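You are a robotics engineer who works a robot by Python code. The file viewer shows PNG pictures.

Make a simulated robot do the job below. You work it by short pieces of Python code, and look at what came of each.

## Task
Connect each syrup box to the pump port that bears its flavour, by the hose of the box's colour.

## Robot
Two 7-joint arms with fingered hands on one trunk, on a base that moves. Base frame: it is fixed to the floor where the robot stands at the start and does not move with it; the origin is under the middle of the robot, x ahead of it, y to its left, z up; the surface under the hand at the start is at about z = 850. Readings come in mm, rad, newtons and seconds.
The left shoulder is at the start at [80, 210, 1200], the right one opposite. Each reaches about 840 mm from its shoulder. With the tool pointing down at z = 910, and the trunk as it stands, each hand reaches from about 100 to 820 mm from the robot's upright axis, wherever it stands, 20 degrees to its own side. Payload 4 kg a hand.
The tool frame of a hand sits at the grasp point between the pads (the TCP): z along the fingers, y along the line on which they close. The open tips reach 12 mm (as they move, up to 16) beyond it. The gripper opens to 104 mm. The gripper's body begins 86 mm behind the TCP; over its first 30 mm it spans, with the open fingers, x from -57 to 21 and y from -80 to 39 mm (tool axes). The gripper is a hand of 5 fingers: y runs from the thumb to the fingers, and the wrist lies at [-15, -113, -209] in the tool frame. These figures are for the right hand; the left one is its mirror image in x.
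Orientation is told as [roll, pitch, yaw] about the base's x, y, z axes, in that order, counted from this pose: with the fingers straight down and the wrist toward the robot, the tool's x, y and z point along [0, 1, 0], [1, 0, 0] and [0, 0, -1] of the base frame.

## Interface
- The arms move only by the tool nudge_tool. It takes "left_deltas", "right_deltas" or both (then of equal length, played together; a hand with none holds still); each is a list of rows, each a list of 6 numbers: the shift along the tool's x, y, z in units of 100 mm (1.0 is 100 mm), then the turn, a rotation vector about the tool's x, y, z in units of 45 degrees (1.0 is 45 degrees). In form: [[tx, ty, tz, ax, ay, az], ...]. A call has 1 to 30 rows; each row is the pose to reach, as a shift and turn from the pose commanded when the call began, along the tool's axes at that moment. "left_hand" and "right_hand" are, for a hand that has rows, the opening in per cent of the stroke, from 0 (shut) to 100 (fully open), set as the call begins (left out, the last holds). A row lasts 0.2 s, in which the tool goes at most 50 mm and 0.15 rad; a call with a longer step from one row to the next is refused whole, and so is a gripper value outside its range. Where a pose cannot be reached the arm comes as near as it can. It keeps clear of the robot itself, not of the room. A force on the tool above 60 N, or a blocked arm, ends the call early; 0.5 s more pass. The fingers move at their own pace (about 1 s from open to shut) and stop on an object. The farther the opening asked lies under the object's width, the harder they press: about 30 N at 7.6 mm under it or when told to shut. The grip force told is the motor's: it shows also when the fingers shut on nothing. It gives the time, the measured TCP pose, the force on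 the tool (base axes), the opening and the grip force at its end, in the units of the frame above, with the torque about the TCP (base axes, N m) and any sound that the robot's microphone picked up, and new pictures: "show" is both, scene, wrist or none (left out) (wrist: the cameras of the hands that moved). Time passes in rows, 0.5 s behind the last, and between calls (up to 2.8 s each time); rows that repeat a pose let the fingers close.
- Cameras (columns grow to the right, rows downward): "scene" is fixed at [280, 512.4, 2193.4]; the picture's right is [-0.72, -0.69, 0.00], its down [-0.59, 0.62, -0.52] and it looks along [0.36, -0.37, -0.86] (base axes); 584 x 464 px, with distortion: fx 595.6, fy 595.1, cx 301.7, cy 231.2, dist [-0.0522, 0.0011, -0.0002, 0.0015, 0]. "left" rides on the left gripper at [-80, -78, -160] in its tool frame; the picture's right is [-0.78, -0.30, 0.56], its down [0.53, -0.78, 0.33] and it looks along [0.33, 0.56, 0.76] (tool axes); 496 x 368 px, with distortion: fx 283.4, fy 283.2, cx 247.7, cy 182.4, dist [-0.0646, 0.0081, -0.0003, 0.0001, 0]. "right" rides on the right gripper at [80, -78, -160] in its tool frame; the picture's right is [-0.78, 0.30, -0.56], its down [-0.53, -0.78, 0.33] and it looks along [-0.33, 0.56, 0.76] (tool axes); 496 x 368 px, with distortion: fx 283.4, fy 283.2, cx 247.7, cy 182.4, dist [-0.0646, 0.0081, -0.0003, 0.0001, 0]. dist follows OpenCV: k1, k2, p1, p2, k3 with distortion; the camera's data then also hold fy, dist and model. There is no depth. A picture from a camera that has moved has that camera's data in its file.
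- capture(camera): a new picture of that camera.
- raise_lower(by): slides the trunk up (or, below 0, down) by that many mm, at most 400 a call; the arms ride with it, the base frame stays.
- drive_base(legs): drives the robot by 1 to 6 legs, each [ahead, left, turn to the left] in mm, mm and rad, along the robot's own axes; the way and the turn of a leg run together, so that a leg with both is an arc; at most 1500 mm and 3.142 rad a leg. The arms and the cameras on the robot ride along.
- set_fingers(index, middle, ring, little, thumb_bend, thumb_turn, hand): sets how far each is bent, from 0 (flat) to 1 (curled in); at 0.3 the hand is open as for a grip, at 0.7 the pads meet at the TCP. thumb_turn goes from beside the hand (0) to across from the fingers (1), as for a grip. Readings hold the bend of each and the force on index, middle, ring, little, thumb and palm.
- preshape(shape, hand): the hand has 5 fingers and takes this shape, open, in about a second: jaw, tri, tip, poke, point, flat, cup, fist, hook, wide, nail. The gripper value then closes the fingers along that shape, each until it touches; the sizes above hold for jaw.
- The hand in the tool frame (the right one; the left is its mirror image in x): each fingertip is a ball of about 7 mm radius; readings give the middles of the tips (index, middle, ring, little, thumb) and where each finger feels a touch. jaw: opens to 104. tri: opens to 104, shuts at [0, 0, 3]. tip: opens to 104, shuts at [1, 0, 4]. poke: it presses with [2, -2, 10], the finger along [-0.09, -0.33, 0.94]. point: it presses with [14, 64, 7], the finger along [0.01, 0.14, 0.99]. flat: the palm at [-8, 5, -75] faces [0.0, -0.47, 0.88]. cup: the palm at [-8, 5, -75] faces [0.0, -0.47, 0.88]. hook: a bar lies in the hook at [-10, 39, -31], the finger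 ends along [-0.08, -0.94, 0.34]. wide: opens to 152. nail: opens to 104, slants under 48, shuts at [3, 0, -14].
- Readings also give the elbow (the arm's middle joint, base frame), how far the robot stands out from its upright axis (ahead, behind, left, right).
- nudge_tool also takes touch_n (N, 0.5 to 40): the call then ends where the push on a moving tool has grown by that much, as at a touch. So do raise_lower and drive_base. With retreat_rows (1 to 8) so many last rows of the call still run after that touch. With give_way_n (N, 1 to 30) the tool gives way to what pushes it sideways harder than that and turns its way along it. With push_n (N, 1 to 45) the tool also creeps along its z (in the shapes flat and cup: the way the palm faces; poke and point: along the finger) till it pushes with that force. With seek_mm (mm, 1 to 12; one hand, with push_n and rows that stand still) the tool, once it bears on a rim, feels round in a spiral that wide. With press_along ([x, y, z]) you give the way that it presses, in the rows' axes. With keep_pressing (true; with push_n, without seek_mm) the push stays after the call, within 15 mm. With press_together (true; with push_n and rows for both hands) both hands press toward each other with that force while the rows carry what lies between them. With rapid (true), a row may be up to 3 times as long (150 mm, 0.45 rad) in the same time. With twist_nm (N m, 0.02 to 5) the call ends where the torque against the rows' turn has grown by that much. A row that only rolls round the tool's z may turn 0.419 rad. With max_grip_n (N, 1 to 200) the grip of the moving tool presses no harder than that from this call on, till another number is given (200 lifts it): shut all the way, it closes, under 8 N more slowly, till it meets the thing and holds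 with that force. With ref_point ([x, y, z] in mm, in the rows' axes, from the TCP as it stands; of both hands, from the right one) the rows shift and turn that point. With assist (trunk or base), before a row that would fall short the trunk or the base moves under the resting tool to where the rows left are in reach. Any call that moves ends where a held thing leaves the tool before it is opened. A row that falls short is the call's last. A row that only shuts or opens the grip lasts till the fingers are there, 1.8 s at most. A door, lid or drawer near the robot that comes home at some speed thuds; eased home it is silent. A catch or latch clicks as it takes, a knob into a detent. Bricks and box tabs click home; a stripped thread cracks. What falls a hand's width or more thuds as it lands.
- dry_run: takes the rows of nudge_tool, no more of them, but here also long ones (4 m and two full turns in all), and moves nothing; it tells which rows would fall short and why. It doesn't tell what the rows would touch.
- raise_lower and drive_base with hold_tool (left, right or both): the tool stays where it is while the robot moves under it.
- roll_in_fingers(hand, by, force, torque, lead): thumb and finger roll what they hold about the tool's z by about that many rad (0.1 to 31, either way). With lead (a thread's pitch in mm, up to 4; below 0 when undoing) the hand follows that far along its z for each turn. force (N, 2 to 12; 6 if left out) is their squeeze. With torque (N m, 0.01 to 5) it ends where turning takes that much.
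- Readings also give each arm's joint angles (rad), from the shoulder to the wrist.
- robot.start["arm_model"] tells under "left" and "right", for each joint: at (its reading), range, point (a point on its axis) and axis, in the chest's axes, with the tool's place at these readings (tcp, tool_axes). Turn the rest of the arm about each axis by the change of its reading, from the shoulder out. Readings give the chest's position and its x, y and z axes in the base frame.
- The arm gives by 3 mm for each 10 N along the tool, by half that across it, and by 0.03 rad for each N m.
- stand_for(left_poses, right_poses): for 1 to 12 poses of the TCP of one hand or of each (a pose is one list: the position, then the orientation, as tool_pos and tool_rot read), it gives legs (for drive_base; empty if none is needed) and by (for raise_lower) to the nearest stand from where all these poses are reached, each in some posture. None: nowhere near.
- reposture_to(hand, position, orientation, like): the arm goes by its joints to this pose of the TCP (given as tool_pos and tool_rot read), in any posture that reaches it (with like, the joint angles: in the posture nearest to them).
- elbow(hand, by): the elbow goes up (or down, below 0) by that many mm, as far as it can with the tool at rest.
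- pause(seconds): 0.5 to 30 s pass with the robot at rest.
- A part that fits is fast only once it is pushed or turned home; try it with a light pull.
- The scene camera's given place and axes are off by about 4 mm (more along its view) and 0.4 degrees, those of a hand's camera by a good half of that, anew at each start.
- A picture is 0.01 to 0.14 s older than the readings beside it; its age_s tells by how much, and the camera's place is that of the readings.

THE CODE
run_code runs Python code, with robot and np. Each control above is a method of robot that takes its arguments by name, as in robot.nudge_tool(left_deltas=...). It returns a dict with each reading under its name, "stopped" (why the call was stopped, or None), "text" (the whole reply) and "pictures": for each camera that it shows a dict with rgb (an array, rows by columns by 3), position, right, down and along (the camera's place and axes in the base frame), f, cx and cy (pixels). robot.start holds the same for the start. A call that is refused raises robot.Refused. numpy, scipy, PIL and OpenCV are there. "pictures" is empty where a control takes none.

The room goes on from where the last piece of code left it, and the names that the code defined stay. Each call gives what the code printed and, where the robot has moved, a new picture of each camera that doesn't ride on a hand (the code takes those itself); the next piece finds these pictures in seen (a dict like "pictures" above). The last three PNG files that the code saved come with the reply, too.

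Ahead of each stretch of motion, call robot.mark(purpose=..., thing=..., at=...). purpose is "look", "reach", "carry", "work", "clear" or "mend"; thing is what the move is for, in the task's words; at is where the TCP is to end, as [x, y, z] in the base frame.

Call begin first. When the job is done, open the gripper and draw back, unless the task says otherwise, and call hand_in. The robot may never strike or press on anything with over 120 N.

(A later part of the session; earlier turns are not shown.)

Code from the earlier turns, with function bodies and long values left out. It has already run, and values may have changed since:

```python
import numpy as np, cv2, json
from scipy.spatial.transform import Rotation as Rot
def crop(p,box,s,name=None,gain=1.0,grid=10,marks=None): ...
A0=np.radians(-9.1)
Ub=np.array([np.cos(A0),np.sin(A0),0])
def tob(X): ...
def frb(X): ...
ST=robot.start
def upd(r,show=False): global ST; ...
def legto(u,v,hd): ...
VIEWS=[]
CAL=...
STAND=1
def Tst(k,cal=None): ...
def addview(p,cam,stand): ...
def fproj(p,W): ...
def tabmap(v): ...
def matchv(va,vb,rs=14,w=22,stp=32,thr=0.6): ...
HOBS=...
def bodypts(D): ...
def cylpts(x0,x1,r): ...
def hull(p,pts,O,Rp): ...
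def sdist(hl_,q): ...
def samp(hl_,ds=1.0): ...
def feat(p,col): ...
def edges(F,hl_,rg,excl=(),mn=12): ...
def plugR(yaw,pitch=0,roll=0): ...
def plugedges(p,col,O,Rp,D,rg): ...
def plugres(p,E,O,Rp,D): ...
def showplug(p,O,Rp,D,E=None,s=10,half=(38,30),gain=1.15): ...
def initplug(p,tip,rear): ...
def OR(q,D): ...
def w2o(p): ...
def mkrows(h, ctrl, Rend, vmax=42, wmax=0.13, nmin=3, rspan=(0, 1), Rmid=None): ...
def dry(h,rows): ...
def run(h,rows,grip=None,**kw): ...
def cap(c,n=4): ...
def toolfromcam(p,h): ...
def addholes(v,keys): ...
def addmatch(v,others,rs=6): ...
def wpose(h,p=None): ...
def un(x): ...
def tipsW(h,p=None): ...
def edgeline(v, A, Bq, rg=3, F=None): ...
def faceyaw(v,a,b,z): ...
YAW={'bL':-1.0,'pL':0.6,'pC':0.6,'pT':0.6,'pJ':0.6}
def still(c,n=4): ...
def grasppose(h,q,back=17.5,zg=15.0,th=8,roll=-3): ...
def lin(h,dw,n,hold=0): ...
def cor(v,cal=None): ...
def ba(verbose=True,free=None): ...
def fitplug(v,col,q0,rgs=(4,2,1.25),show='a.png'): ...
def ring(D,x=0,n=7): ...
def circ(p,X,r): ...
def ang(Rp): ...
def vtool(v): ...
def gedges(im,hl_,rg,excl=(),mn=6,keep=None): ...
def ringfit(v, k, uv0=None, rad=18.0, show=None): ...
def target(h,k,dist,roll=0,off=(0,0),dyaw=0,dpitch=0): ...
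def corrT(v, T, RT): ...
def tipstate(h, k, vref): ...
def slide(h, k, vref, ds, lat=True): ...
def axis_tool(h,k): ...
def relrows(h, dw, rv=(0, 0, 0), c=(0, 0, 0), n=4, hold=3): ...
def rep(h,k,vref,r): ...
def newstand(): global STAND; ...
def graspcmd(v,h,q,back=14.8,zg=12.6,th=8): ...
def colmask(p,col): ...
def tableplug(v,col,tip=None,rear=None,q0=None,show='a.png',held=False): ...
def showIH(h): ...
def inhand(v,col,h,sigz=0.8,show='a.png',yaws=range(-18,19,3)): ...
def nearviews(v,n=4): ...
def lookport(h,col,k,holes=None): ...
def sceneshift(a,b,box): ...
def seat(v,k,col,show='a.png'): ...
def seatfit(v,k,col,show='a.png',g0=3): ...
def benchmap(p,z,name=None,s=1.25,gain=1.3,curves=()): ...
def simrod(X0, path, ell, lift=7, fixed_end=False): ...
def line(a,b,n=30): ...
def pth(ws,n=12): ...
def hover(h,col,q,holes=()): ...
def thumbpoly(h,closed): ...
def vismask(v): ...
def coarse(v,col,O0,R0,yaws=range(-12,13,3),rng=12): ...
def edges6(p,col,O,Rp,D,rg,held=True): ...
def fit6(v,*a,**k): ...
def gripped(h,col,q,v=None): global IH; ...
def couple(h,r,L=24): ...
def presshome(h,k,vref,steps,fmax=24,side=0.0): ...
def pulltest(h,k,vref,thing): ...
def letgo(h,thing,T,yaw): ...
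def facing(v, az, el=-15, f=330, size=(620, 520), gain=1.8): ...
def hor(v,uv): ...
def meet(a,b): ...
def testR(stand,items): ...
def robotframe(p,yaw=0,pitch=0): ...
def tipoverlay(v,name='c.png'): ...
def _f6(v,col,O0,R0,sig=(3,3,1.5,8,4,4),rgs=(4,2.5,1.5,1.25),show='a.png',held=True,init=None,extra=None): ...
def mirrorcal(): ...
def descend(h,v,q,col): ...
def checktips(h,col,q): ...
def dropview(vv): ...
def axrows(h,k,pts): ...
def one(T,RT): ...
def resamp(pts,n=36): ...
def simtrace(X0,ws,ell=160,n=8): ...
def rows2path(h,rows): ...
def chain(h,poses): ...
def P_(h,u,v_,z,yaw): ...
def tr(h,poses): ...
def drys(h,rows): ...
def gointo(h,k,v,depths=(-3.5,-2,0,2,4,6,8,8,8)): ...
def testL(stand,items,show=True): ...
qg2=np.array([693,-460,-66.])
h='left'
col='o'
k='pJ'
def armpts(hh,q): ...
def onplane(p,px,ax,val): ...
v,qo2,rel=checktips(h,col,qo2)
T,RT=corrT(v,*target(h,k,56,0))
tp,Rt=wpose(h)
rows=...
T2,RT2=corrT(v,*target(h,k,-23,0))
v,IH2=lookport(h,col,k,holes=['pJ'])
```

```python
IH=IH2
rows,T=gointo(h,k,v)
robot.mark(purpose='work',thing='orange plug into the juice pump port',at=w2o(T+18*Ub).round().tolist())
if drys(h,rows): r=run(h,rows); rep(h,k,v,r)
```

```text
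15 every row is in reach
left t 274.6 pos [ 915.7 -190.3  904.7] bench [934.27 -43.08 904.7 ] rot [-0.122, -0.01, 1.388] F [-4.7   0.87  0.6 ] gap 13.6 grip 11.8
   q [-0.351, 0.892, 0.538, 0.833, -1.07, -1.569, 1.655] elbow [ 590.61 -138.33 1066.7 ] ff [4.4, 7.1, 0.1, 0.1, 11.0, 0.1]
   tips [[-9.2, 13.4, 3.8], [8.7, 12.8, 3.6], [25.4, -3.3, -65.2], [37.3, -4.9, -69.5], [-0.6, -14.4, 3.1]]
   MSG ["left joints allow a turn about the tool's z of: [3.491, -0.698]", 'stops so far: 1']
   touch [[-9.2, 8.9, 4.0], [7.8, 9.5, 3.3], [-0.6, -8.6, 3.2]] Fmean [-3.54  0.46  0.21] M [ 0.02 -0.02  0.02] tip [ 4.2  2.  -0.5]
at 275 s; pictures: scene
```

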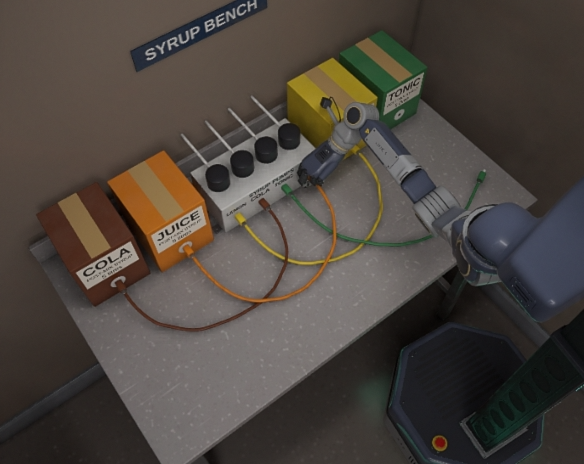

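```python
robot.mark(purpose='work',thing='press the orange plug home in the juice pump port',at=(np.array(ST[h+'_tool_pos'])+8*Ub).round().tolist())
r=run(h,axrows(h,k,[(1,0,0),(2,0,0),(2.5,0,0),(2.5,0,0),(2.5,0,0)]),grip=5.8); rep(h,k,v,r)
print(presshome(h,k,v,[5,5.5,2.5],fmax=15,side=0.6))
```

```text
left t 276.1 pos [ 918.8 -191.4  903.4] bench [937.51 -43.68 903.4 ] rot [-0.123, -0.002, 1.386] F [-2.32 -0.68  1.2 ] gap 11.7 grip 22.2
   q [-0.342, 0.904, 0.538, 0.813, -1.068, -1.562, 1.655] elbow [ 596.49 -137.09 1072.7 ] ff [10.6, 11.0, 0.1, 0.0, 22.0, 0.0]
   tips [[-8.7, 13.4, 3.6], [9.7, 13.3, 3.9], [25.4, -3.3, -65.2], [36.5, -6.4, -70.1], [-0.6, -14.4, 3.1]]
   MSG ["left joints allow a turn about the tool's z of: [3.491, -0.698]", 'stops so far: 1']
   touch [[-8.7, 8.7, 4.1], [10.0, 8.2, 3.7], [1.1, -9.1, 2.2]] Fmean [-2.52  0.02  0.48] M [ 0.   -0.01 -0.02] tip [ 6.83  0.71 -1.36]
left t 277.1 pos [ 921.5 -190.3  904.4] bench [940.   -42.16 904.4 ] rot [-0.118, -0.001, 1.389] F [-7.54  0.31  0.2 ] gap 11.8 grip 23.1
   q [-0.332, 0.92, 0.536, 0.787, -1.07, -1.562, 1.66] elbow [ 599.87 -137.35 1074.5 ] ff [10.1, 11.5, 0.1, 0.0, 21.7, 0.0]
   tips [[-7.9, 13.0, 4.8], [9.7, 13.3, 3.9], [25.4, -3.3, -65.2], [36.5, -6.4, -70.1], [0.4, -13.8, 2.5]]
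   MSG ["left joints allow a turn about the tool's z of: [3.491, -0.524]", 'stops so far: 1']
   >> F [-7.65  0.3   0.31] couple [-50.  33. -47.] tip [10.22  0.64 -0.36]
left t 278.2 pos [ 924.9 -191.5  903.8] bench [943.55 -42.81 903.8 ] rot [-0.117, -0.004, 1.385] F [-13.87   0.61   0.3 ] gap 11.8 grip 22.5
   q [-0.319, 0.934, 0.531, 0.754, -1.073, -1.552, 1.67] elbow [ 602.96 -133.21 1075.9 ] ff [12.9, 11.9, 0.1, 0.0, 22.0, 0.0]
   tips [[-7.9, 13.0, 4.8], [9.7, 13.3, 3.9], [25.4, -3.3, -65.2], [36.5, -6.4, -70.1], [2.1, -14.3, 2.7]]
   MSG ["left joints allow a turn about the tool's z of: [3.316, -0.524]", 'stops so far: 1']
   >> F [-12.24   0.41   0.9 ] couple [ 34. -57.  80.] tip [14.03  0.87  0.43]
left t 279.2 pos [ 926.7 -192.   904.1] bench [945.4  -43.02 904.1 ] rot [-0.119, -0.003, 1.392] F [-15.78   1.12   1.7 ] gap 11.6 grip 21.9
   q [-0.314, 0.942, 0.529, 0.735, -1.077, -1.55, 1.682] elbow [ 602.22 -134.95 1079.7 ] ff [16.3, 11.5, 0.0, 0.0, 21.5, 0.0]
   tips [[-7.9, 13.0, 4.8], [9.7, 13.3, 3.9], [25.4, -3.3, -65.2], [36.5, -6.4, -70.1], [0.5, -14.1, 3.0]]
   MSG ["left joints allow a turn about the tool's z of: [3.316, -0.524]", 'heard: snap', 'stops so far: 1']
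   >> F [-16.11   1.34   2.25] couple [  9. -93. 118.] tip [15.31  1.65  0.43]
SNAP
True
at 279 s; pictures: scene
```

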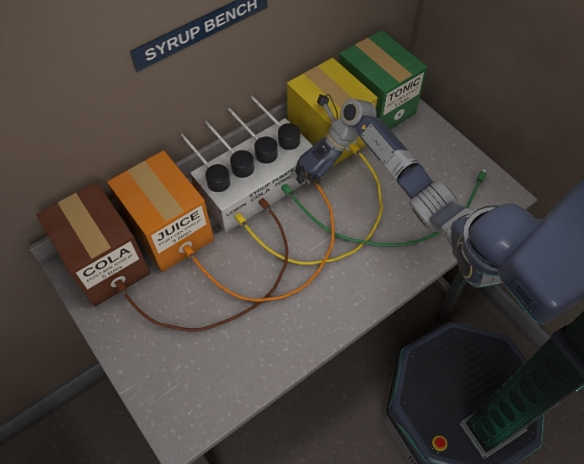

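```python
F=pulltest(h,k,v,'the orange plug in the juice pump port'); print(F)
if F>3.8: r=letgo(h,'orange plug in the juice pump port',frb([825,-70,965]),-30)
```

```text
left t 280.5 pos [ 922.8 -192.3  904.1] bench [941.6  -43.93 904.1 ] rot [-0.131, -0.003, 1.378] F [ 4.53  0.83 -0.3 ] gap 11.6 grip 22.5
   q [-0.34, 0.904, 0.531, 0.815, -1.065, -1.553, 1.655] elbow [ 593.48 -134.73 1072.6 ] ff [10.3, 10.0, 0.0, 0.1, 19.5, 0.1]
   tips [[-8.0, 13.9, 4.3], [9.8, 11.9, 3.6], [25.4, -3.3, -65.2], [36.5, -6.4, -70.1], [-2.8, -13.9, 3.6]]
   MSG ["left joints allow a turn about the tool's z of: [3.491, -0.698]", 'stops so far: 1']
   touch [[-8.7, 9.8, 3.3], [10.0, 8.2, 2.7], [-1.5, -8.5, 4.0]] Fmean [4.85 0.92 0.78] M [ 0.02 -0.03 -0.11] tip [11.95 -0.33  1.13]
4.845807937866365
left t 282.1 pos [ 921.5 -193.   903.5] bench [940.43 -44.83 903.5 ] rot [-0.125, -0.005, 1.38] F [ 0.5   0.69 -0.7 ] gap 34.2 grip 0.1
   q [-0.337, 0.908, 0.531, 0.805, -1.066, -1.557, 1.658] elbow [ 597.07 -138.82 1073.7 ] ff [0.1, 0.0, 0.0, 0.0, 0.0, 0.0]
   tips [[-8.3, 24.2, 3.3], [9.5, 24.8, 4.0], [25.3, -6.9, -55.7], [36.1, -9.1, -62.9], [0.3, -26.8, 2.6]]
   MSG ["left joints allow a turn about the tool's z of: [3.491, -0.524]", 'stops so far: 1']
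left t 284.3 pos [ 799.2 -204.   966.3] bench [821.41 -75.03 966.3 ] rot [-0.141, 0.002, 0.879] F [0.86 0.34 0.1 ] gap 34.2 grip 0.0
   q [-0.646, 0.483, 0.536, 1.721, -0.824, -1.705, 1.033] elbow [ 482.75 -119.35  997.8 ] ff [0.1, 0.1, 0.0, 0.1, 0.1, 0.0]
   tips [[-8.3, 24.2, 3.3], [9.5, 24.8, 4.0], [25.6, -7.2, -55.0], [35.6, -8.9, -62.4], [0.3, -26.8, 2.6]]
   MSG ["left joints allow a turn about the tool's z of: [4.712, -2.443]", 'stops so far: 1']
at 284 s; pictures: scene
```

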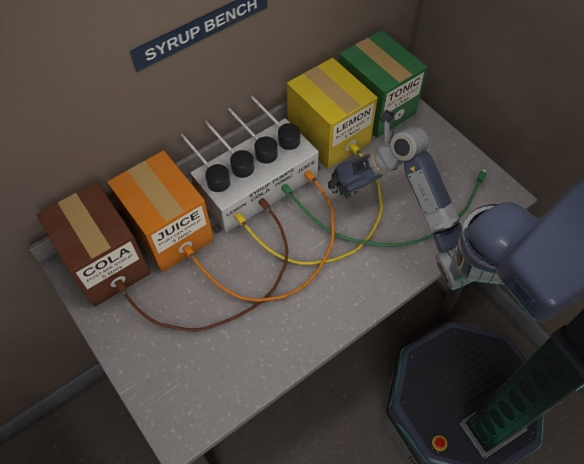

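```python
v=addview(still(h),h,STAND); addmatch(v,nearviews(v),rs=6); ba(False); print(CAL['dv'][v['i']]); seatfit(v,k,col)
vh=[w for w in VIEWS if w['cam']=='left' and w['stand']==STAND][1]; print(vh['i'])
crop(vh['p'],(330,170,496,368),6,'b.png',2.6,grid=10)
sc=still('scene',8); crop(sc,(370,220,584,464),5,'c.png',2.4,grid=20)
```

```text
[ 1.88 -0.39 -0.18 -0.63  1.54  0.44]
pJ gap 1.0 angles [ 0.73 -1.38  1.41] off [-0.24 -0.2 ] inliers 83 86
52
at 284 s; pictures: a.png, b.png, c.png
```

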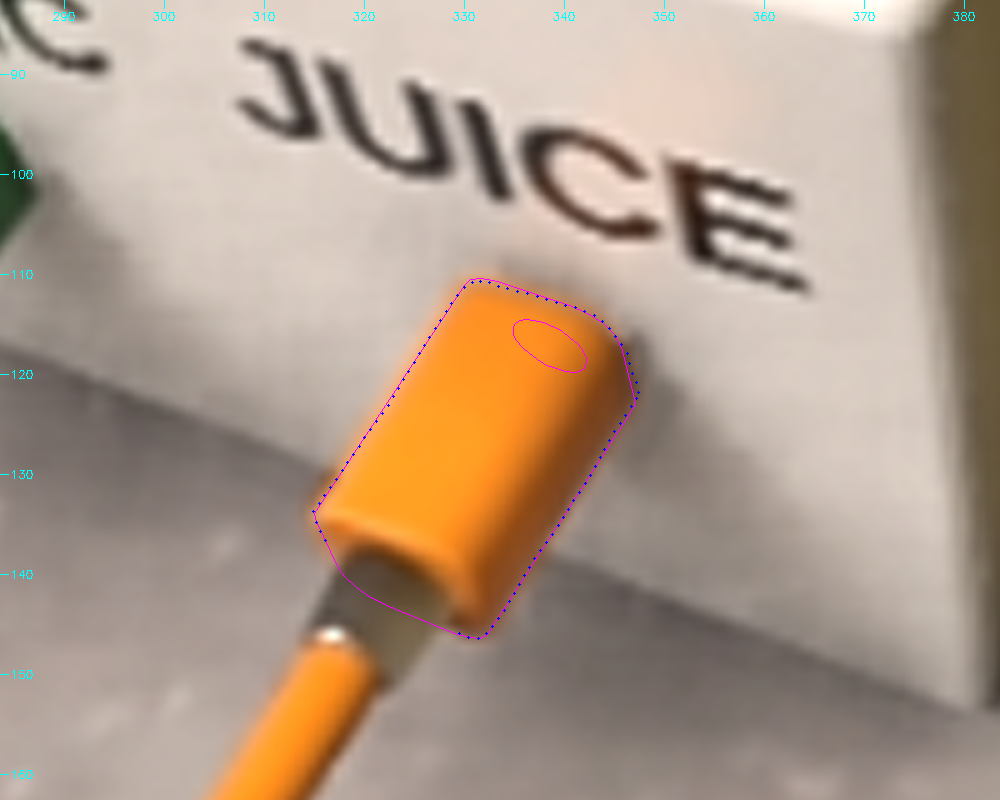

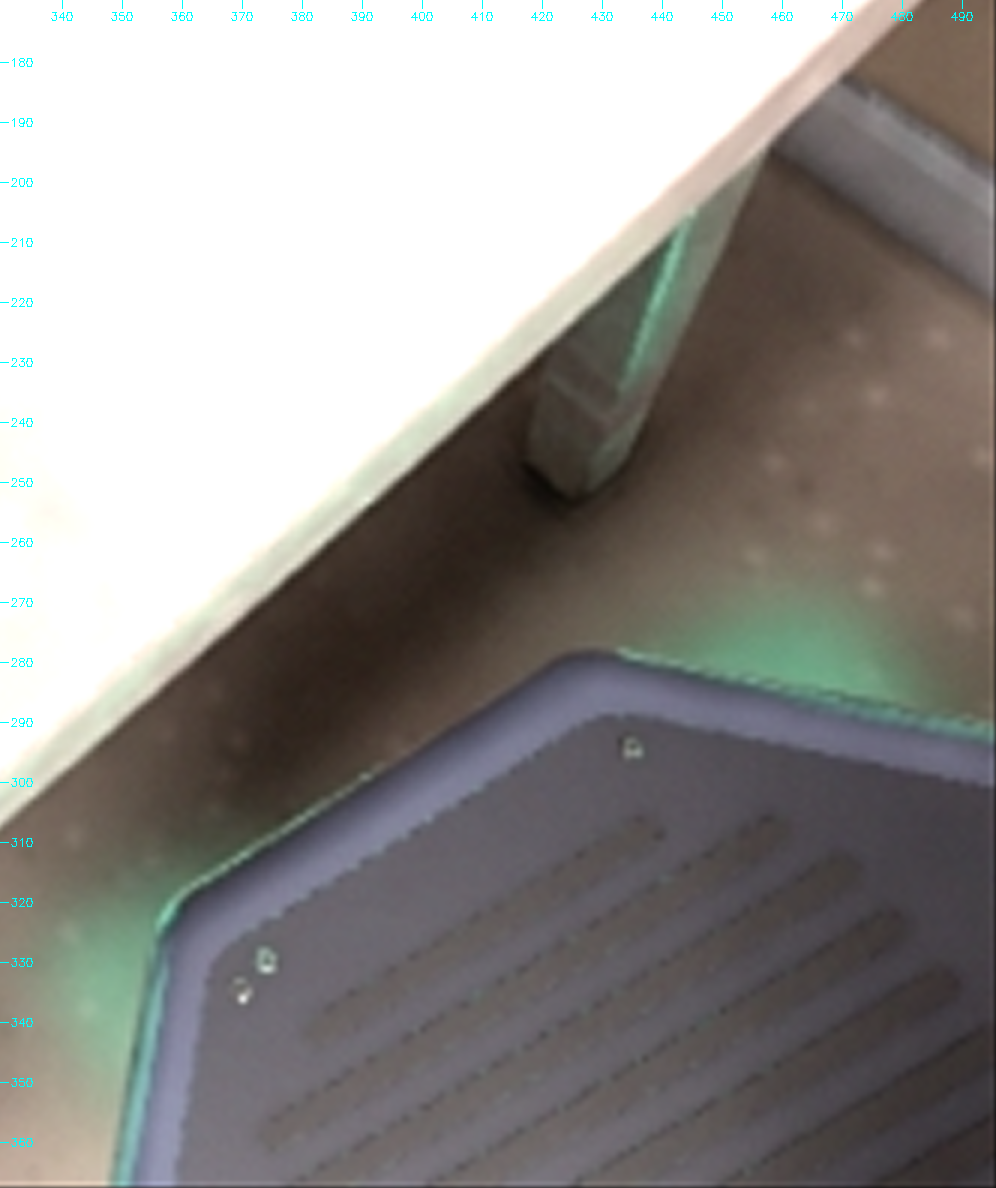

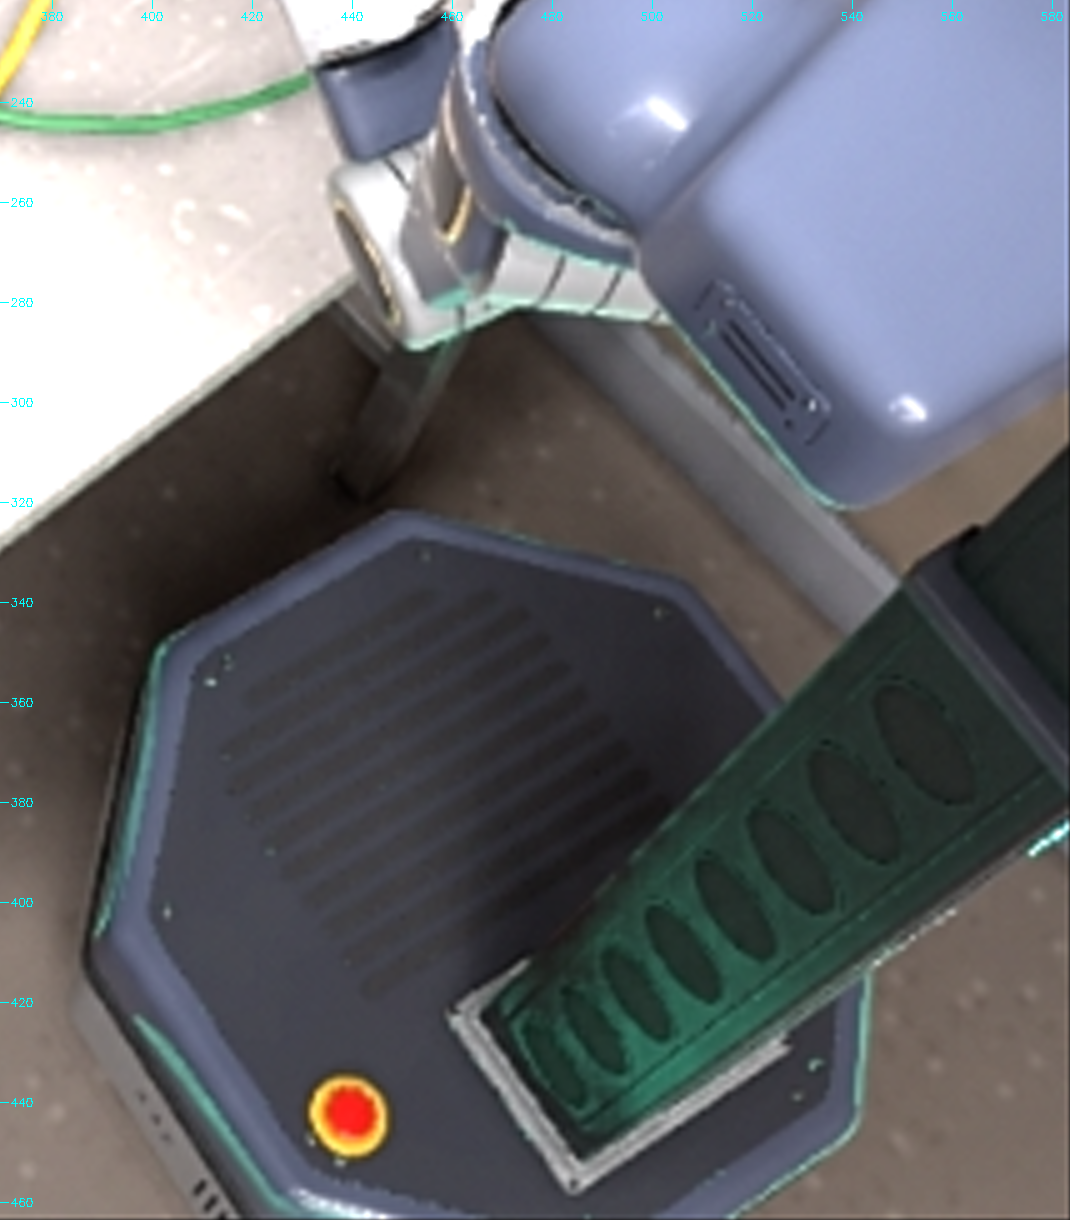

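```python
pc=cor(vh); ps=cor(dict(VIEWS[0],p=sc))
print('leg foot',[tob(onplane(pc,px,2,0)).round().tolist() for px in [(417.5,246),(426.5,252.5),(434.5,244)]],[tob(onplane(ps,px,2,0)).round().tolist() for px in [(437,313),(442,319),(449,313)]])
print('skirting',[tob(onplane(pc,px,2,0)).round().tolist() for px in [(459,195),(495,221)]],[tob(onplane(ps,px,2,0)).round().tolist() for px in [(473,282),(538,347)]])
Rz,t=Tst(STAND); x,y,a=ST['robot x, y, heading']; c=tob(Rz@np.r_[x,y,0]+t); hd=np.degrees(a-A0)+np.degrees(CAL['drift'][STAND][2]/1000); print('stand',c,hd)
Rs=Rot.from_euler('z',hd,degrees=True).as_matrix()
for z in (120,160,200,240): print(z,[(Rs.T@(tob(onplane(pc,px,2,z))-c))[:2].round().tolist() for px in [(357,321),(426,278)]],[(Rs.T@(tob(onplane(ps,px,2,z))-c))[:2].round().tolist() for px in [(402,348),(449,321.5),(506,335)]])
itG=[('g',(687,-447,864),-66),('gh',(687,-447,900),-66),('bT',(887,-381,905),0),('bTi',(949,-381,905),0),('bTx',(963,-381,905),0)]
for st in [(325,-285,-30,1270),(315,-280,-35,1270),(320,-270,-35,1270),(310,-270,-40,1280)]: testL(st,itG); print('   leg dist',np.hypot(600-st[0],-455-st[1]).round())
```

```text
leg foot [[624.0, -446.0, 0.0], [592.0, -450.0, 0.0], [595.0, -488.0, 0.0]] [[626.0, -451.0, 0.0], [595.0, -450.0, 0.0], [597.0, -490.0, 0.0]]
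skirting [[656.0, -667.0, 0.0], [530.0, -667.0, 0.0]] [[638.0, -666.0, 0.0], [284.0, -669.0, 0.0]]
stand [ 297.71 -227.4     0.  ] -6.747920830459962
120 [[253.0, 113.0], [251.0, -116.0]] [[275.0, 61.0], [272.0, -151.0], [123.0, -302.0]]
160 [[251.0, 109.0], [249.0, -110.0]] [[266.0, 75.0], [263.0, -133.0], [116.0, -282.0]]
200 [[249.0, 105.0], [247.0, -105.0]] [[257.0, 88.0], [254.0, -116.0], [110.0, -261.0]]
240 [[246.0, 100.0], [245.0, -99.0]] [[248.0, 102.0], [245.0, -98.0], [104.0, -241.0]]
(325, -285, -30, 1270) L shoulder [ 499. -143.    0.] R shoulder [ 289. -507.    0.]
  g err 0.1 [-0.69  0.18 -0.17  1.65 -0.65 -1.81  1.67] elbow [ 513. -173.  972.]
  gh err 0.1 [-0.7   0.23 -0.15  1.73 -0.66 -1.9   1.6 ] elbow [ 517. -187.  974.]
  bT err 0.1 [-0.39  0.81  0.26  0.92 -0.81 -2.    2.15] elbow [ 617. -305. 1049.]
  bTi err 0.1 [-0.2   0.99  0.05  0.58 -0.63 -1.88  2.22] elbow [ 675. -301. 1089.]
  bTx err 0.1 [-0.19  1.05  0.05  0.48 -0.63 -1.83  2.24] elbow [ 686. -305. 1103.]
   leg dist 323.0
(315, -280, -35, 1270) L shoulder [ 501. -154.    0.] R shoulder [ 260. -498.    0.]
  g err 0.1 [-0.62  0.15 -0.14  1.69 -0.66 -1.8   1.66] elbow [ 510. -174.  971.]
  gh err 0.1 [-0.63  0.2  -0.12  1.77 -0.68 -1.9   1.58] elbow [ 514. -188.  972.]
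  bT err 0.1 [-0.31  0.78  0.29  0.97 -0.84 -2.    2.11] elbow [ 613. -313. 1044.]
  bTi err 0.1 [-0.11  0.95  0.05  0.66 -0.65 -1.9   2.19] elbow [ 673. -305. 1080.]
  bTx err 0.1 [-0.09  1.    0.06  0.56 -0.65 -1.86  2.2 ] elbow [ 683. -309. 1092.]
   leg dist 334.0
(320, -270, -35, 1270) L shoulder [ 506. -144.    0.] R shoulder [ 265. -488.    0.]
  g err 0.1 [-0.65  0.18 -0.14  1.66 -0.65 -1.82  1.68] elbow [ 517. -173.  971.]
  gh err 0.1 [-0.66  0.22 -0.12  1.73 -0.67 -1.91  1.6 ] elbow [ 520. -186.  973.]
  bT err 0.1 [-0.34  0.79  0.32  0.95 -0.85 -2.    2.13] elbow [ 615. -309. 1047.]
  bTi err 0.1 [-0.13  0.96  0.06  0.63 -0.64 -1.9   2.21] elbow [ 676. -301. 1083.]
  bTx err 0.1 [-0.11  1.01  0.06  0.54 -0.64 -1.86  2.22] elbow [ 687. -304. 1096.]
   leg dist 336.0
(310, -270, -40, 1280) L shoulder [ 506. -161.    0.] R shoulder [ 236. -482.    0.]
  g err 0.1 [-0.56  0.11 -0.12  1.69 -0.66 -1.78  1.69] elbow [ 511. -171.  980.]
  gh err 0.1 [-0.58  0.16 -0.1   1.77 -0.68 -1.88  1.61] elbow [ 514. -184.  981.]
  bT err 0.1 [-0.22  0.74  0.26  1.   -0.8  -2.    2.12] elbow [ 614. -310. 1045.]
  bTi err 0.1 [-0.02  0.91  0.07  0.7  -0.66 -1.89  2.18] elbow [ 671. -307. 1080.]
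  bTx err 0.1 [-0.    0.96  0.07  0.61 -0.66 -1.85  2.19] elbow [ 682. -310. 1092.]
   leg dist 344.0
at 284 s; pictures: none, as the robot has not moved
```

```python
dlt=c[:2]-tob(np.r_[x,y,0])[:2]; dh=hd-np.degrees(a-A0)
leg=legto(315-dlt[0],-278-dlt[1],-35-dh); print(leg)
g0,_=grasppose('left',qg2,back=14.8,zg=12.6,roll=0)
robot.mark(purpose='reach',thing='green hose right plug',at=w2o(g0).round().tolist())
r=upd(robot.drive_base(legs=[leg])); print(r['stopped'],ST['robot x, y, heading'],tob(np.r_[ST['robot x, y, heading'][:2],0]),ST['stands out']); newstand()
print([l for l in r['text'].split('\n') if not l.startswith(('left_','right_'))])
```

```text
[34.883784147838746, -41.249901975931614, -0.4930918020425789]
None [264.0, -322.9, -0.767] [ 311.75 -277.08    0.  ] [537.0, 270.0, 301.0, 284.0]
['time: 286.3', 'trunk travel left (down, up): [-646.0, 194.0]', 'robot x, y, heading: [264.0, -322.9, -0.767]', 'stands out: [537.0, 270.0, 301.0, 284.0]', 'chest position: [264.4, -321.0, 1270.7]', 'chest axes: [[0.7187, -0.6953, -0.0005], [0.6953, 0.7187, -0.0006], [0.0007, 0.0001, 1.0]]', 'stops so far: 1']
at 286 s; pictures: scene
```

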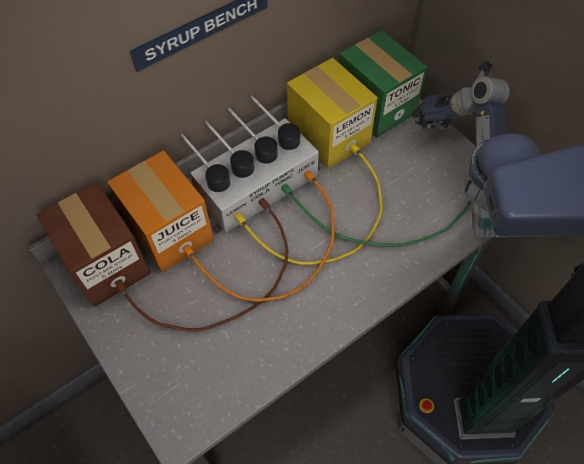

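```python
v=addview(still(h),h,STAND)
crop(v['p'],(0,0,496,368),3,'b.png',1.3,grid=50,marks=[fproj(cor(v),CAL['H']['bT']),fproj(cor(v),frb([qg2[0],qg2[1],860]))])
print(fproj(cor(v),CAL['H']['bT']), tob(wpose(h)[0]))
```

```text
[302.07 138.48] [ 856.62 -380.04  967.11]
at 286 s; pictures: b.png
```

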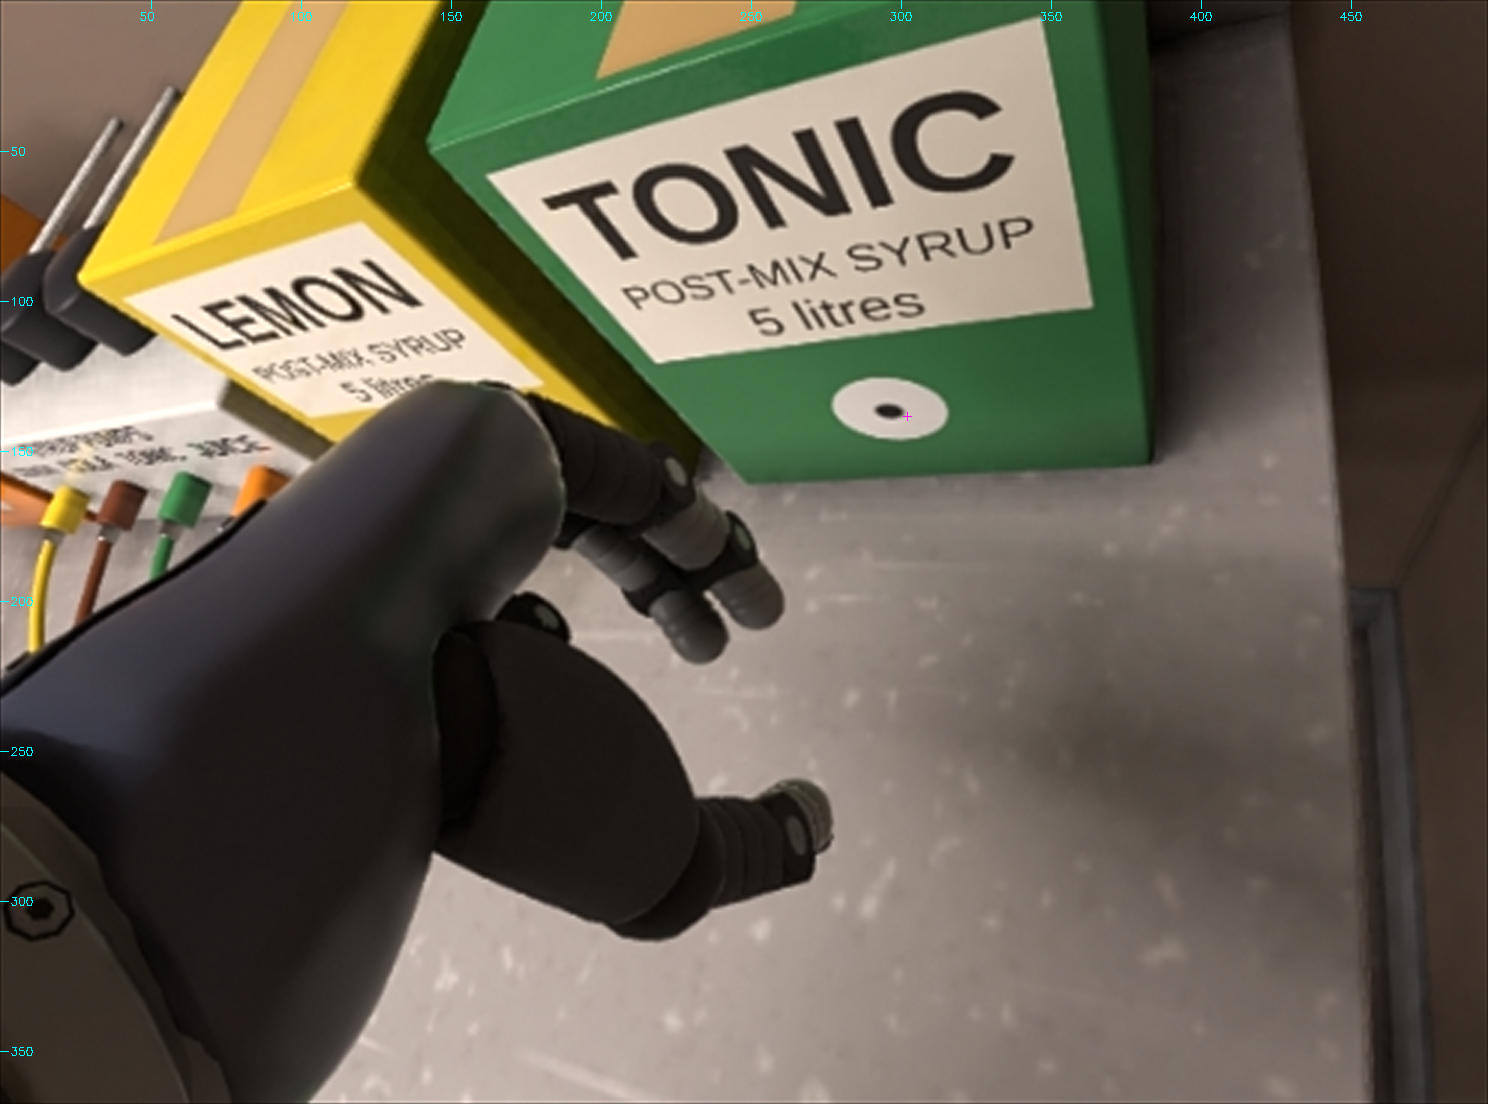

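```python
HOBS.append((v['i'],'bT',ringfit(v,'bT',(296.2,136.7),rad=4.6)))
ba(False); addmatch(v,nearviews(v),rs=10); ba(); print(CAL['drift'][STAND],CAL['dv'][v['i']],tob(CAL['H']['bT']))
e=np.array([tob(onplane(cor(v),px,2,CAL['zt'])) for px in [(249,160.7),(383.5,153.7)]]); print(e, np.degrees(np.arctan2(e[1,0]-e[0,0],e[0,1]-e[1,1])))
col='g';k='bT'
g,Rg=graspcmd(v,h,qg2); tp,Rt=wpose(h)
rowsL=mkrows(h,[(tp+g)/2+[0,0,45],g+[0,0,60],g+[0,0,32]],Rg,rspan=(0,0.85),vmax=32); last=np.array(rowsL[-1]); dn=np.r_[Rt.T@np.array([0,0,-32.])/100,0,0,0]
drys(h,rowsL+[(last+dn*f).tolist() for f in (.5,1)])
tr(h,[(g+[0,0,32],Rg),(g,Rg),P_(h,760,-420,915,-40),corrT(v,*target(h,k,56,0)),corrT(v,*target(h,k,-23,0))]);
```

```text
ring r 4.36 res 0.04
match [(24, 55, 46, 0.4), (0, 56, 76, 0.3), (55, 56, 55, 0.28), (51, 56, 15, 0.2), (11, 56, 8, 0.26), (25, 56, 56, 0.35), (0, 57, 17, 0.22), (4, 57, 14, 0.16)]
holes [(42, 'pT', 0.08), (46, 'bJ', 0.07), (49, 'bJ', 0.02), (51, 'pJ', 0.16), (51, 'bT', 0.13), (52, 'pJ', 0.11), (55, 'pJ', 0.07), (57, 'bT', 0.06)]
scene [  0.25  -1.92  -1.32  -1.34  -2.5  -10.64]
left [ 0.37  0.    3.11 -4.53  6.26 -2.02]
right [-1.03  1.1   3.51 -1.49 -4.26 -3.28]
zt 850.6964605671589
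drift [ 5.86 -2.99  0.81] dv {53: [-1.1, 0.1, 0.2, 0.0, 1.3, 0.1], 54: [-0.5, -0.1, 1.0, 0.3, -0.2, -0.6], 55: [-0.2, 0.3, 0.8, 0.8, 0.3, 1.5], 56: [1.9, -0.4, -0.2, -0.5, 1.6, 0.5], 57: [-0.0, -0.0, 0.1, -2.2, 0.6, -0.1]}
{'bC': [971.0, 524.8, 900.5], 'bJ': [956.6, 342.5, 900.6], 'bL': [964.3, -196.3, 900.5], 'bT': [970.2, -380.9, 900.4], 'pL': [959.0, 185.2, 900.3], 'pC': [960.0, 110.4, 900.4], 'pT': [961.0, 35.6, 900.4], 'pJ': [962.1, -39.2, 900.5]}
[ 5.86 -2.99  0.81] [-0.01 -0.01  0.14 -2.15  0.59 -0.13] [ 970.15 -380.91  900.4 ]
[[ 971.33 -302.52  850.7 ]
 [ 974.24 -459.99  850.7 ]] 1.0585937102573113
11 every row is in reach
every row is in reach
at 286 s; pictures: scene
```

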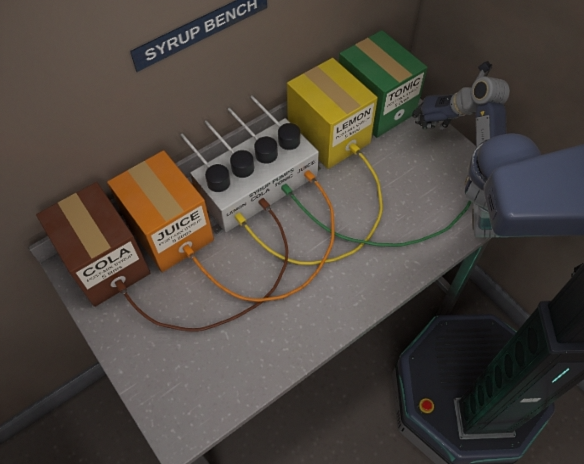

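```python
YAW['bT']=0.75
robot.mark(purpose='reach',thing='green hose right plug',at=w2o(g).round().tolist()); r=run(h,rowsL,grip=34)
```

```text
left t 289.2 pos [ 601.5 -546.9  896.2] bench [ 680.43 -444.88  896.2 ] rot [-0.14, 0.0, 0.264] F [-0.09  0.59  0.1 ] gap 34.2 grip 0.1
   q [-1.068, 0.201, 0.356, 1.752, -0.763, -1.841, 1.545] elbow [ 487.86 -187.3   973.4 ] ff [0.1, 0.0, 0.1, 0.0, 0.0, 0.0]
   tips [[-8.3, 24.2, 3.3], [9.5, 24.8, 4.0], [25.6, -7.2, -55.0], [35.6, -8.9, -62.4], [0.3, -26.8, 2.6]]
   MSG ["left joints allow a turn about the tool's z of: [2.967, -2.443]", 'stops so far: 1']
at 289 s; pictures: scene
```

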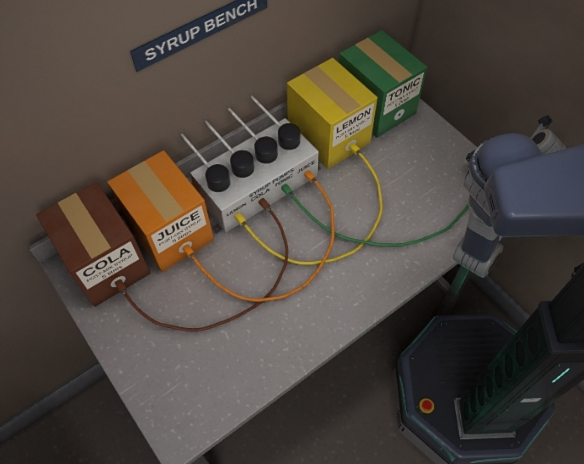

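```python
v,qg2=hover(h,col,qg2)
```

```text
dv [ 0.52  0.52  0.86  0.93 -1.72 -0.8 ]
fit6 d [ 0.17  0.24  0.07 -2.01  0.59 -0.37] n [61, 38, 18] res 0.16
plug [ 690.45 -454.12  -64.01] z 9.1 [ 0.59 -0.37]
at 289 s; pictures: b.png, a.png
```

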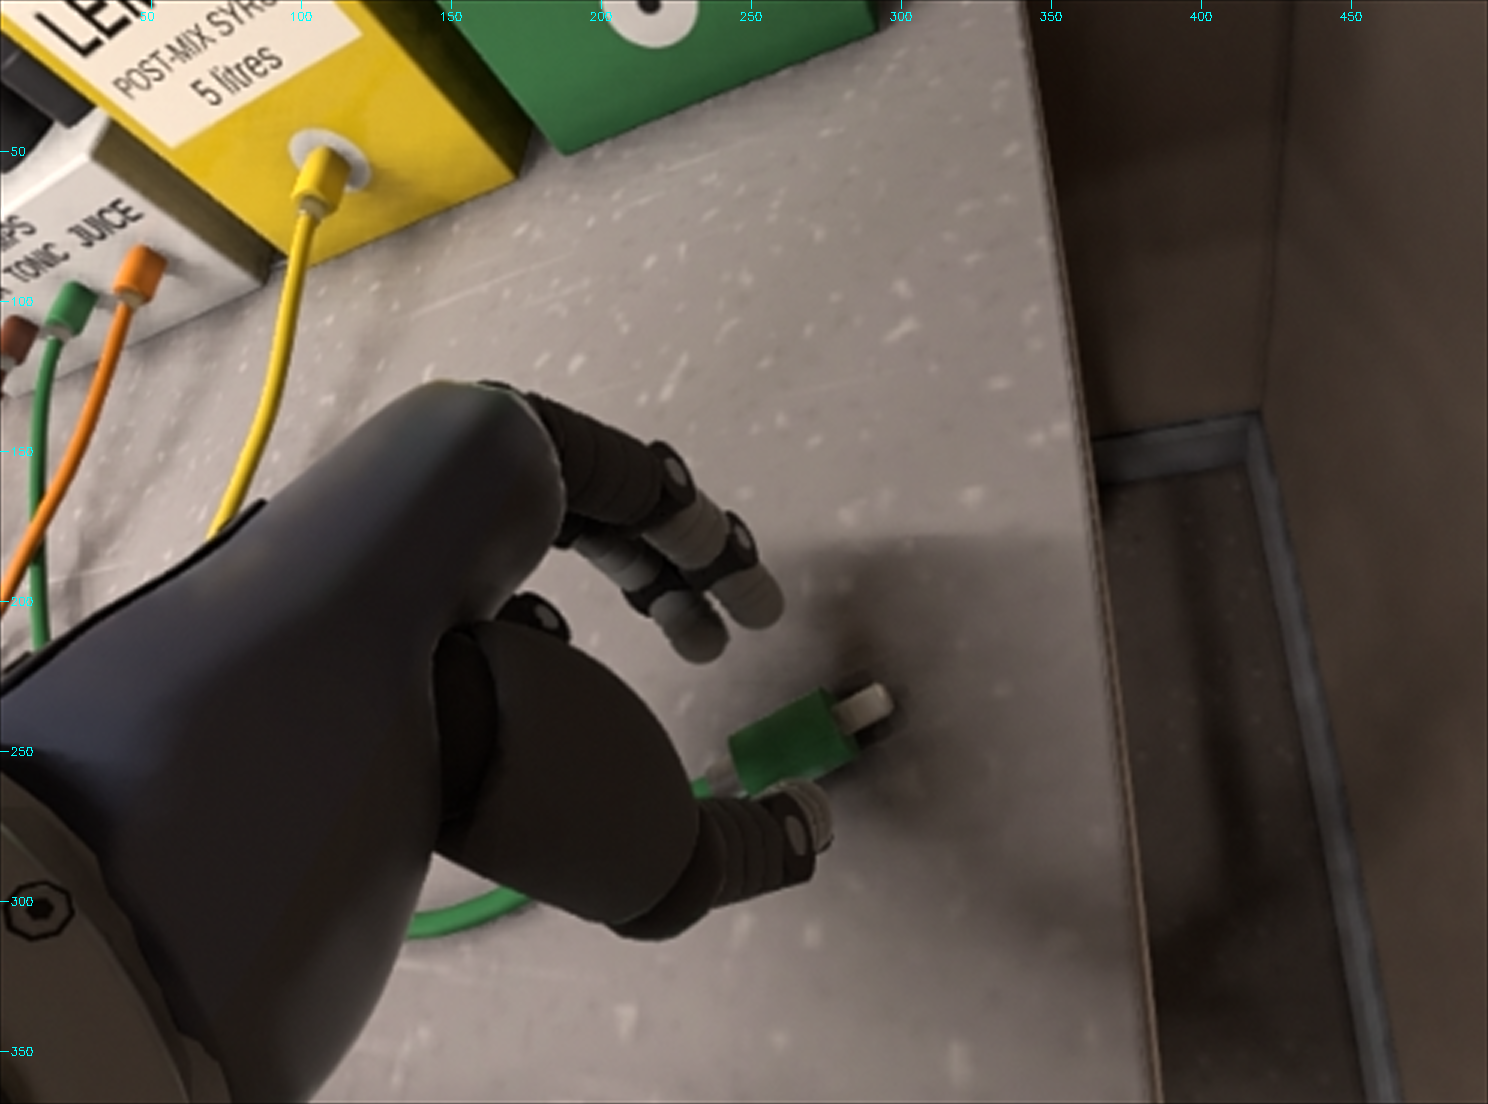

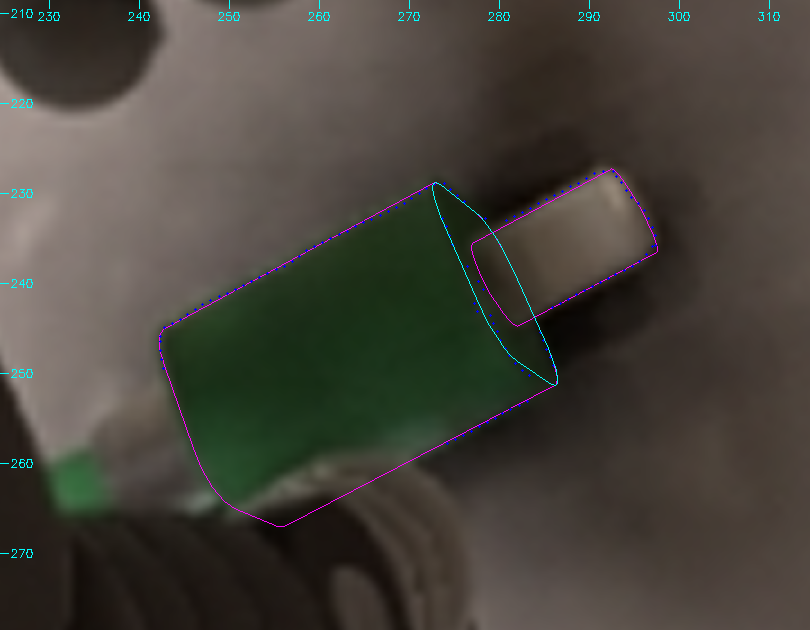

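```python
g,Rg=graspcmd(v,h,qg2,back=15.0,zg=13.8)
rows=mkrows(h,[g+[0,0,22],g+[0,0,10],g],Rg,vmax=12,wmax=0.1,rspan=(0,0.6))
if drys(h,rows): r=run(h,rows,grip=30); print(r.get(h+'_touch'),'err',tob(wpose(h)[0]-g))
```

```text
5 every row is in reach
left t 290.6 pos [ 600.3 -540.4  863.1] bench [ 678.21 -438.66  863.1 ] rot [-0.138, -0.003, 0.288] F [ 0.13 -0.18  0.6 ] gap 31.1 grip 0.1
   q [-1.079, 0.143, 0.353, 1.698, -0.73, -1.791, 1.651] elbow [ 487.72 -171.22  973.5 ] ff [0.0, 0.0, 0.0, 0.0, 0.0, 0.0]
   tips [[-8.4, 22.5, 3.7], [9.1, 22.6, 4.3], [25.6, -7.2, -55.0], [37.2, -8.2, -62.2], [0.5, -22.7, 3.3]]
   MSG ["left joints allow a turn about the tool's z of: [2.269, -2.443]", 'stops so far: 1']
None err [ 2.71  1.12 -0.1 ]
at 291 s; pictures: scene
```

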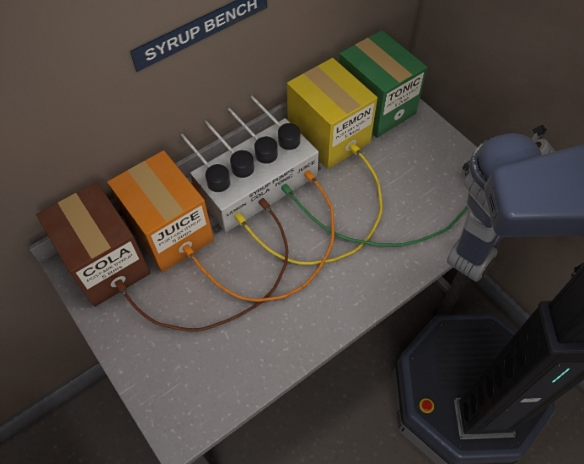

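```python
v,qg2,rel=checktips(h,col,qg2)
```

```text
fit6 d [-0.02 -0.2   0.99 -0.66 -0.16 -2.49] n [105, 45, 26] res 0.19
plug [ 690.26 -454.19  -64.67] z 10.0 [-0.16 -2.49]
tips in plug frame [[-7.1, 23.3, 2.0], [-24.3, 23.3, -1.1], [-15.8, -21.9, 1.1]] tcp [-15.8   0.8   4.4]
at 291 s; pictures: a.png
```

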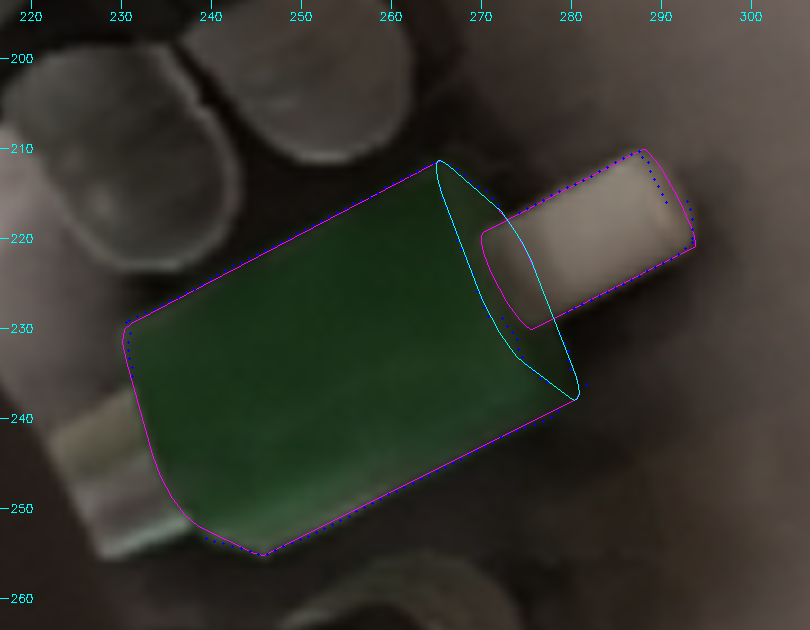

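```python
Rq=plugR(qg2[2])
r=run(h,lin(h,0.7*Rq[:,0]-0.5*Rq[:,1],1,hold=6),grip=10.2)
```

```text
left t 293.1 pos [ 599.4 -539.9  862.8] bench [ 677.25 -438.3   862.8 ] rot [-0.138, -0.003, 0.287] F [-0.56 -0.29  0.1 ] gap 14.4 grip 16.4
   q [-1.079, 0.148, 0.351, 1.695, -0.731, -1.789, 1.651] elbow [ 488.65 -174.51  971.5 ] ff [6.4, 8.2, 0.0, 0.0, 14.7, 0.0]
   tips [[-8.2, 14.2, 3.6], [7.8, 13.4, 4.3], [25.7, -4.0, -66.3], [37.4, -5.7, -71.1], [-0.4, -14.5, 2.0]]
   MSG ["left joints allow a turn about the tool's z of: [2.269, -2.443]", 'stops so far: 1']
at 293 s; pictures: scene
```

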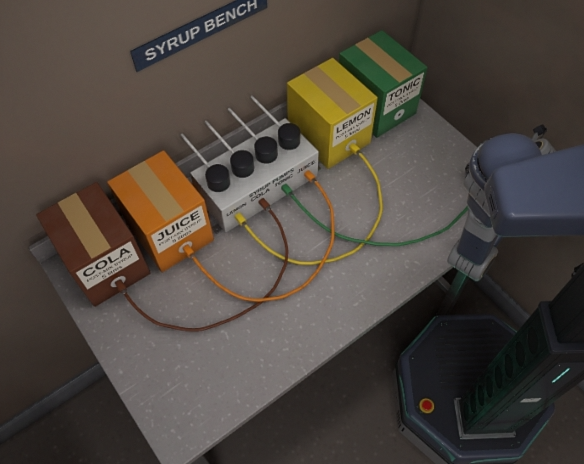

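```python
v=gripped(h,col,qg2)
T,RT=corrT(v,*target(h,k,54,0)); tp,Rt=wpose(h)
rows=mkrows(h,[tp+[0,0,60],frb([770,-410,915]),T-35*Ub+[0,0,2],T],RT,rspan=(0.2,1),vmax=26,wmax=0.12); drys(h,rows)
print(rows2path(h,rows).round().tolist())
last=np.array(rows[-1]); ax=Rt.T@plugR(YAW[k])[:,0]; drys(h,rows+[(last+np.r_[ax*d/100,0,0,0]).tolist() for d in (15,30,45,55,62,68,74,78)])
```

```text
dv [ 0.52 -1.31  0.22  0.26  0.34 -1.27]
fit6 d [ 0.25  0.36  0.21  1.77 -0.21 -0.41] n [69, 44, 23] res 0.26
in hand: front [-14.08  -0.06   6.41] yaw to thumb -1.6 lean 7.8
touch in plug [[-6.6, 9.2, 1.5], [-21.6, 9.5, -0.8], [-14.3, -8.7, 2.0]]
13 every row is in reach
[[691.0, -453.0, -63.0, 869.0], [700.0, -450.0, -63.0, 887.0], [721.0, -442.0, -59.0, 899.0], [745.0, -434.0, -53.0, 905.0], [766.0, -426.0, -46.0, 906.0], [787.0, -418.0, -39.0, 907.0], [807.0, -411.0, -32.0, 907.0], [826.0, -403.0, -25.0, 906.0], [845.0, -396.0, -19.0, 904.0], [864.0, -390.0, -12.0, 903.0], [882.0, -384.0, -6.0, 902.0], [895.0, -381.0, -1.0, 901.0], [902.0, -380.0, 1.0, 900.0]]
21 every row is in reach
at 293 s; pictures: scene, a.png
```

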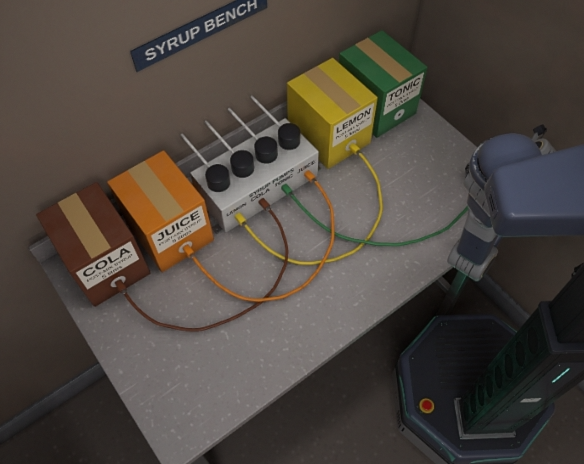

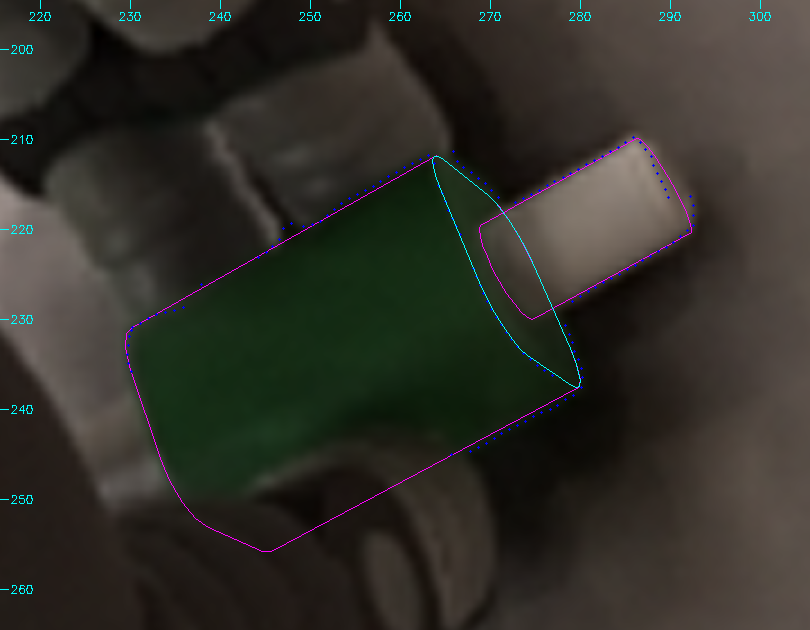

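```python
robot.mark(purpose='carry',thing='green hose plug to the tonic box',at=w2o(T).round().tolist()); r=run(h,rows)
```

```text
left t 296.2 pos [ 809.8 -514.2  904.3] bench [ 880.93 -379.65  904.3 ] rot [-0.136, -0.008, 1.402] F [-0.36 -0.26 -0.2 ] gap 15.1 grip 17.5
   q [-0.478, 0.824, 0.627, 0.981, -1.098, -1.899, 2.032] elbow [ 582.09 -339.31 1055.3 ] ff [7.0, 8.1, 0.1, 0.1, 15.0, 0.1]
   tips [[-8.6, 13.0, 2.6], [9.2, 12.8, 2.4], [25.7, -4.0, -66.3], [37.4, -5.7, -71.1], [-0.4, -14.5, 2.0]]
   MSG ["left joints allow a turn about the tool's z of: [5.585, -1.047]", 'stops so far: 1']
at 296 s; pictures: scene
```

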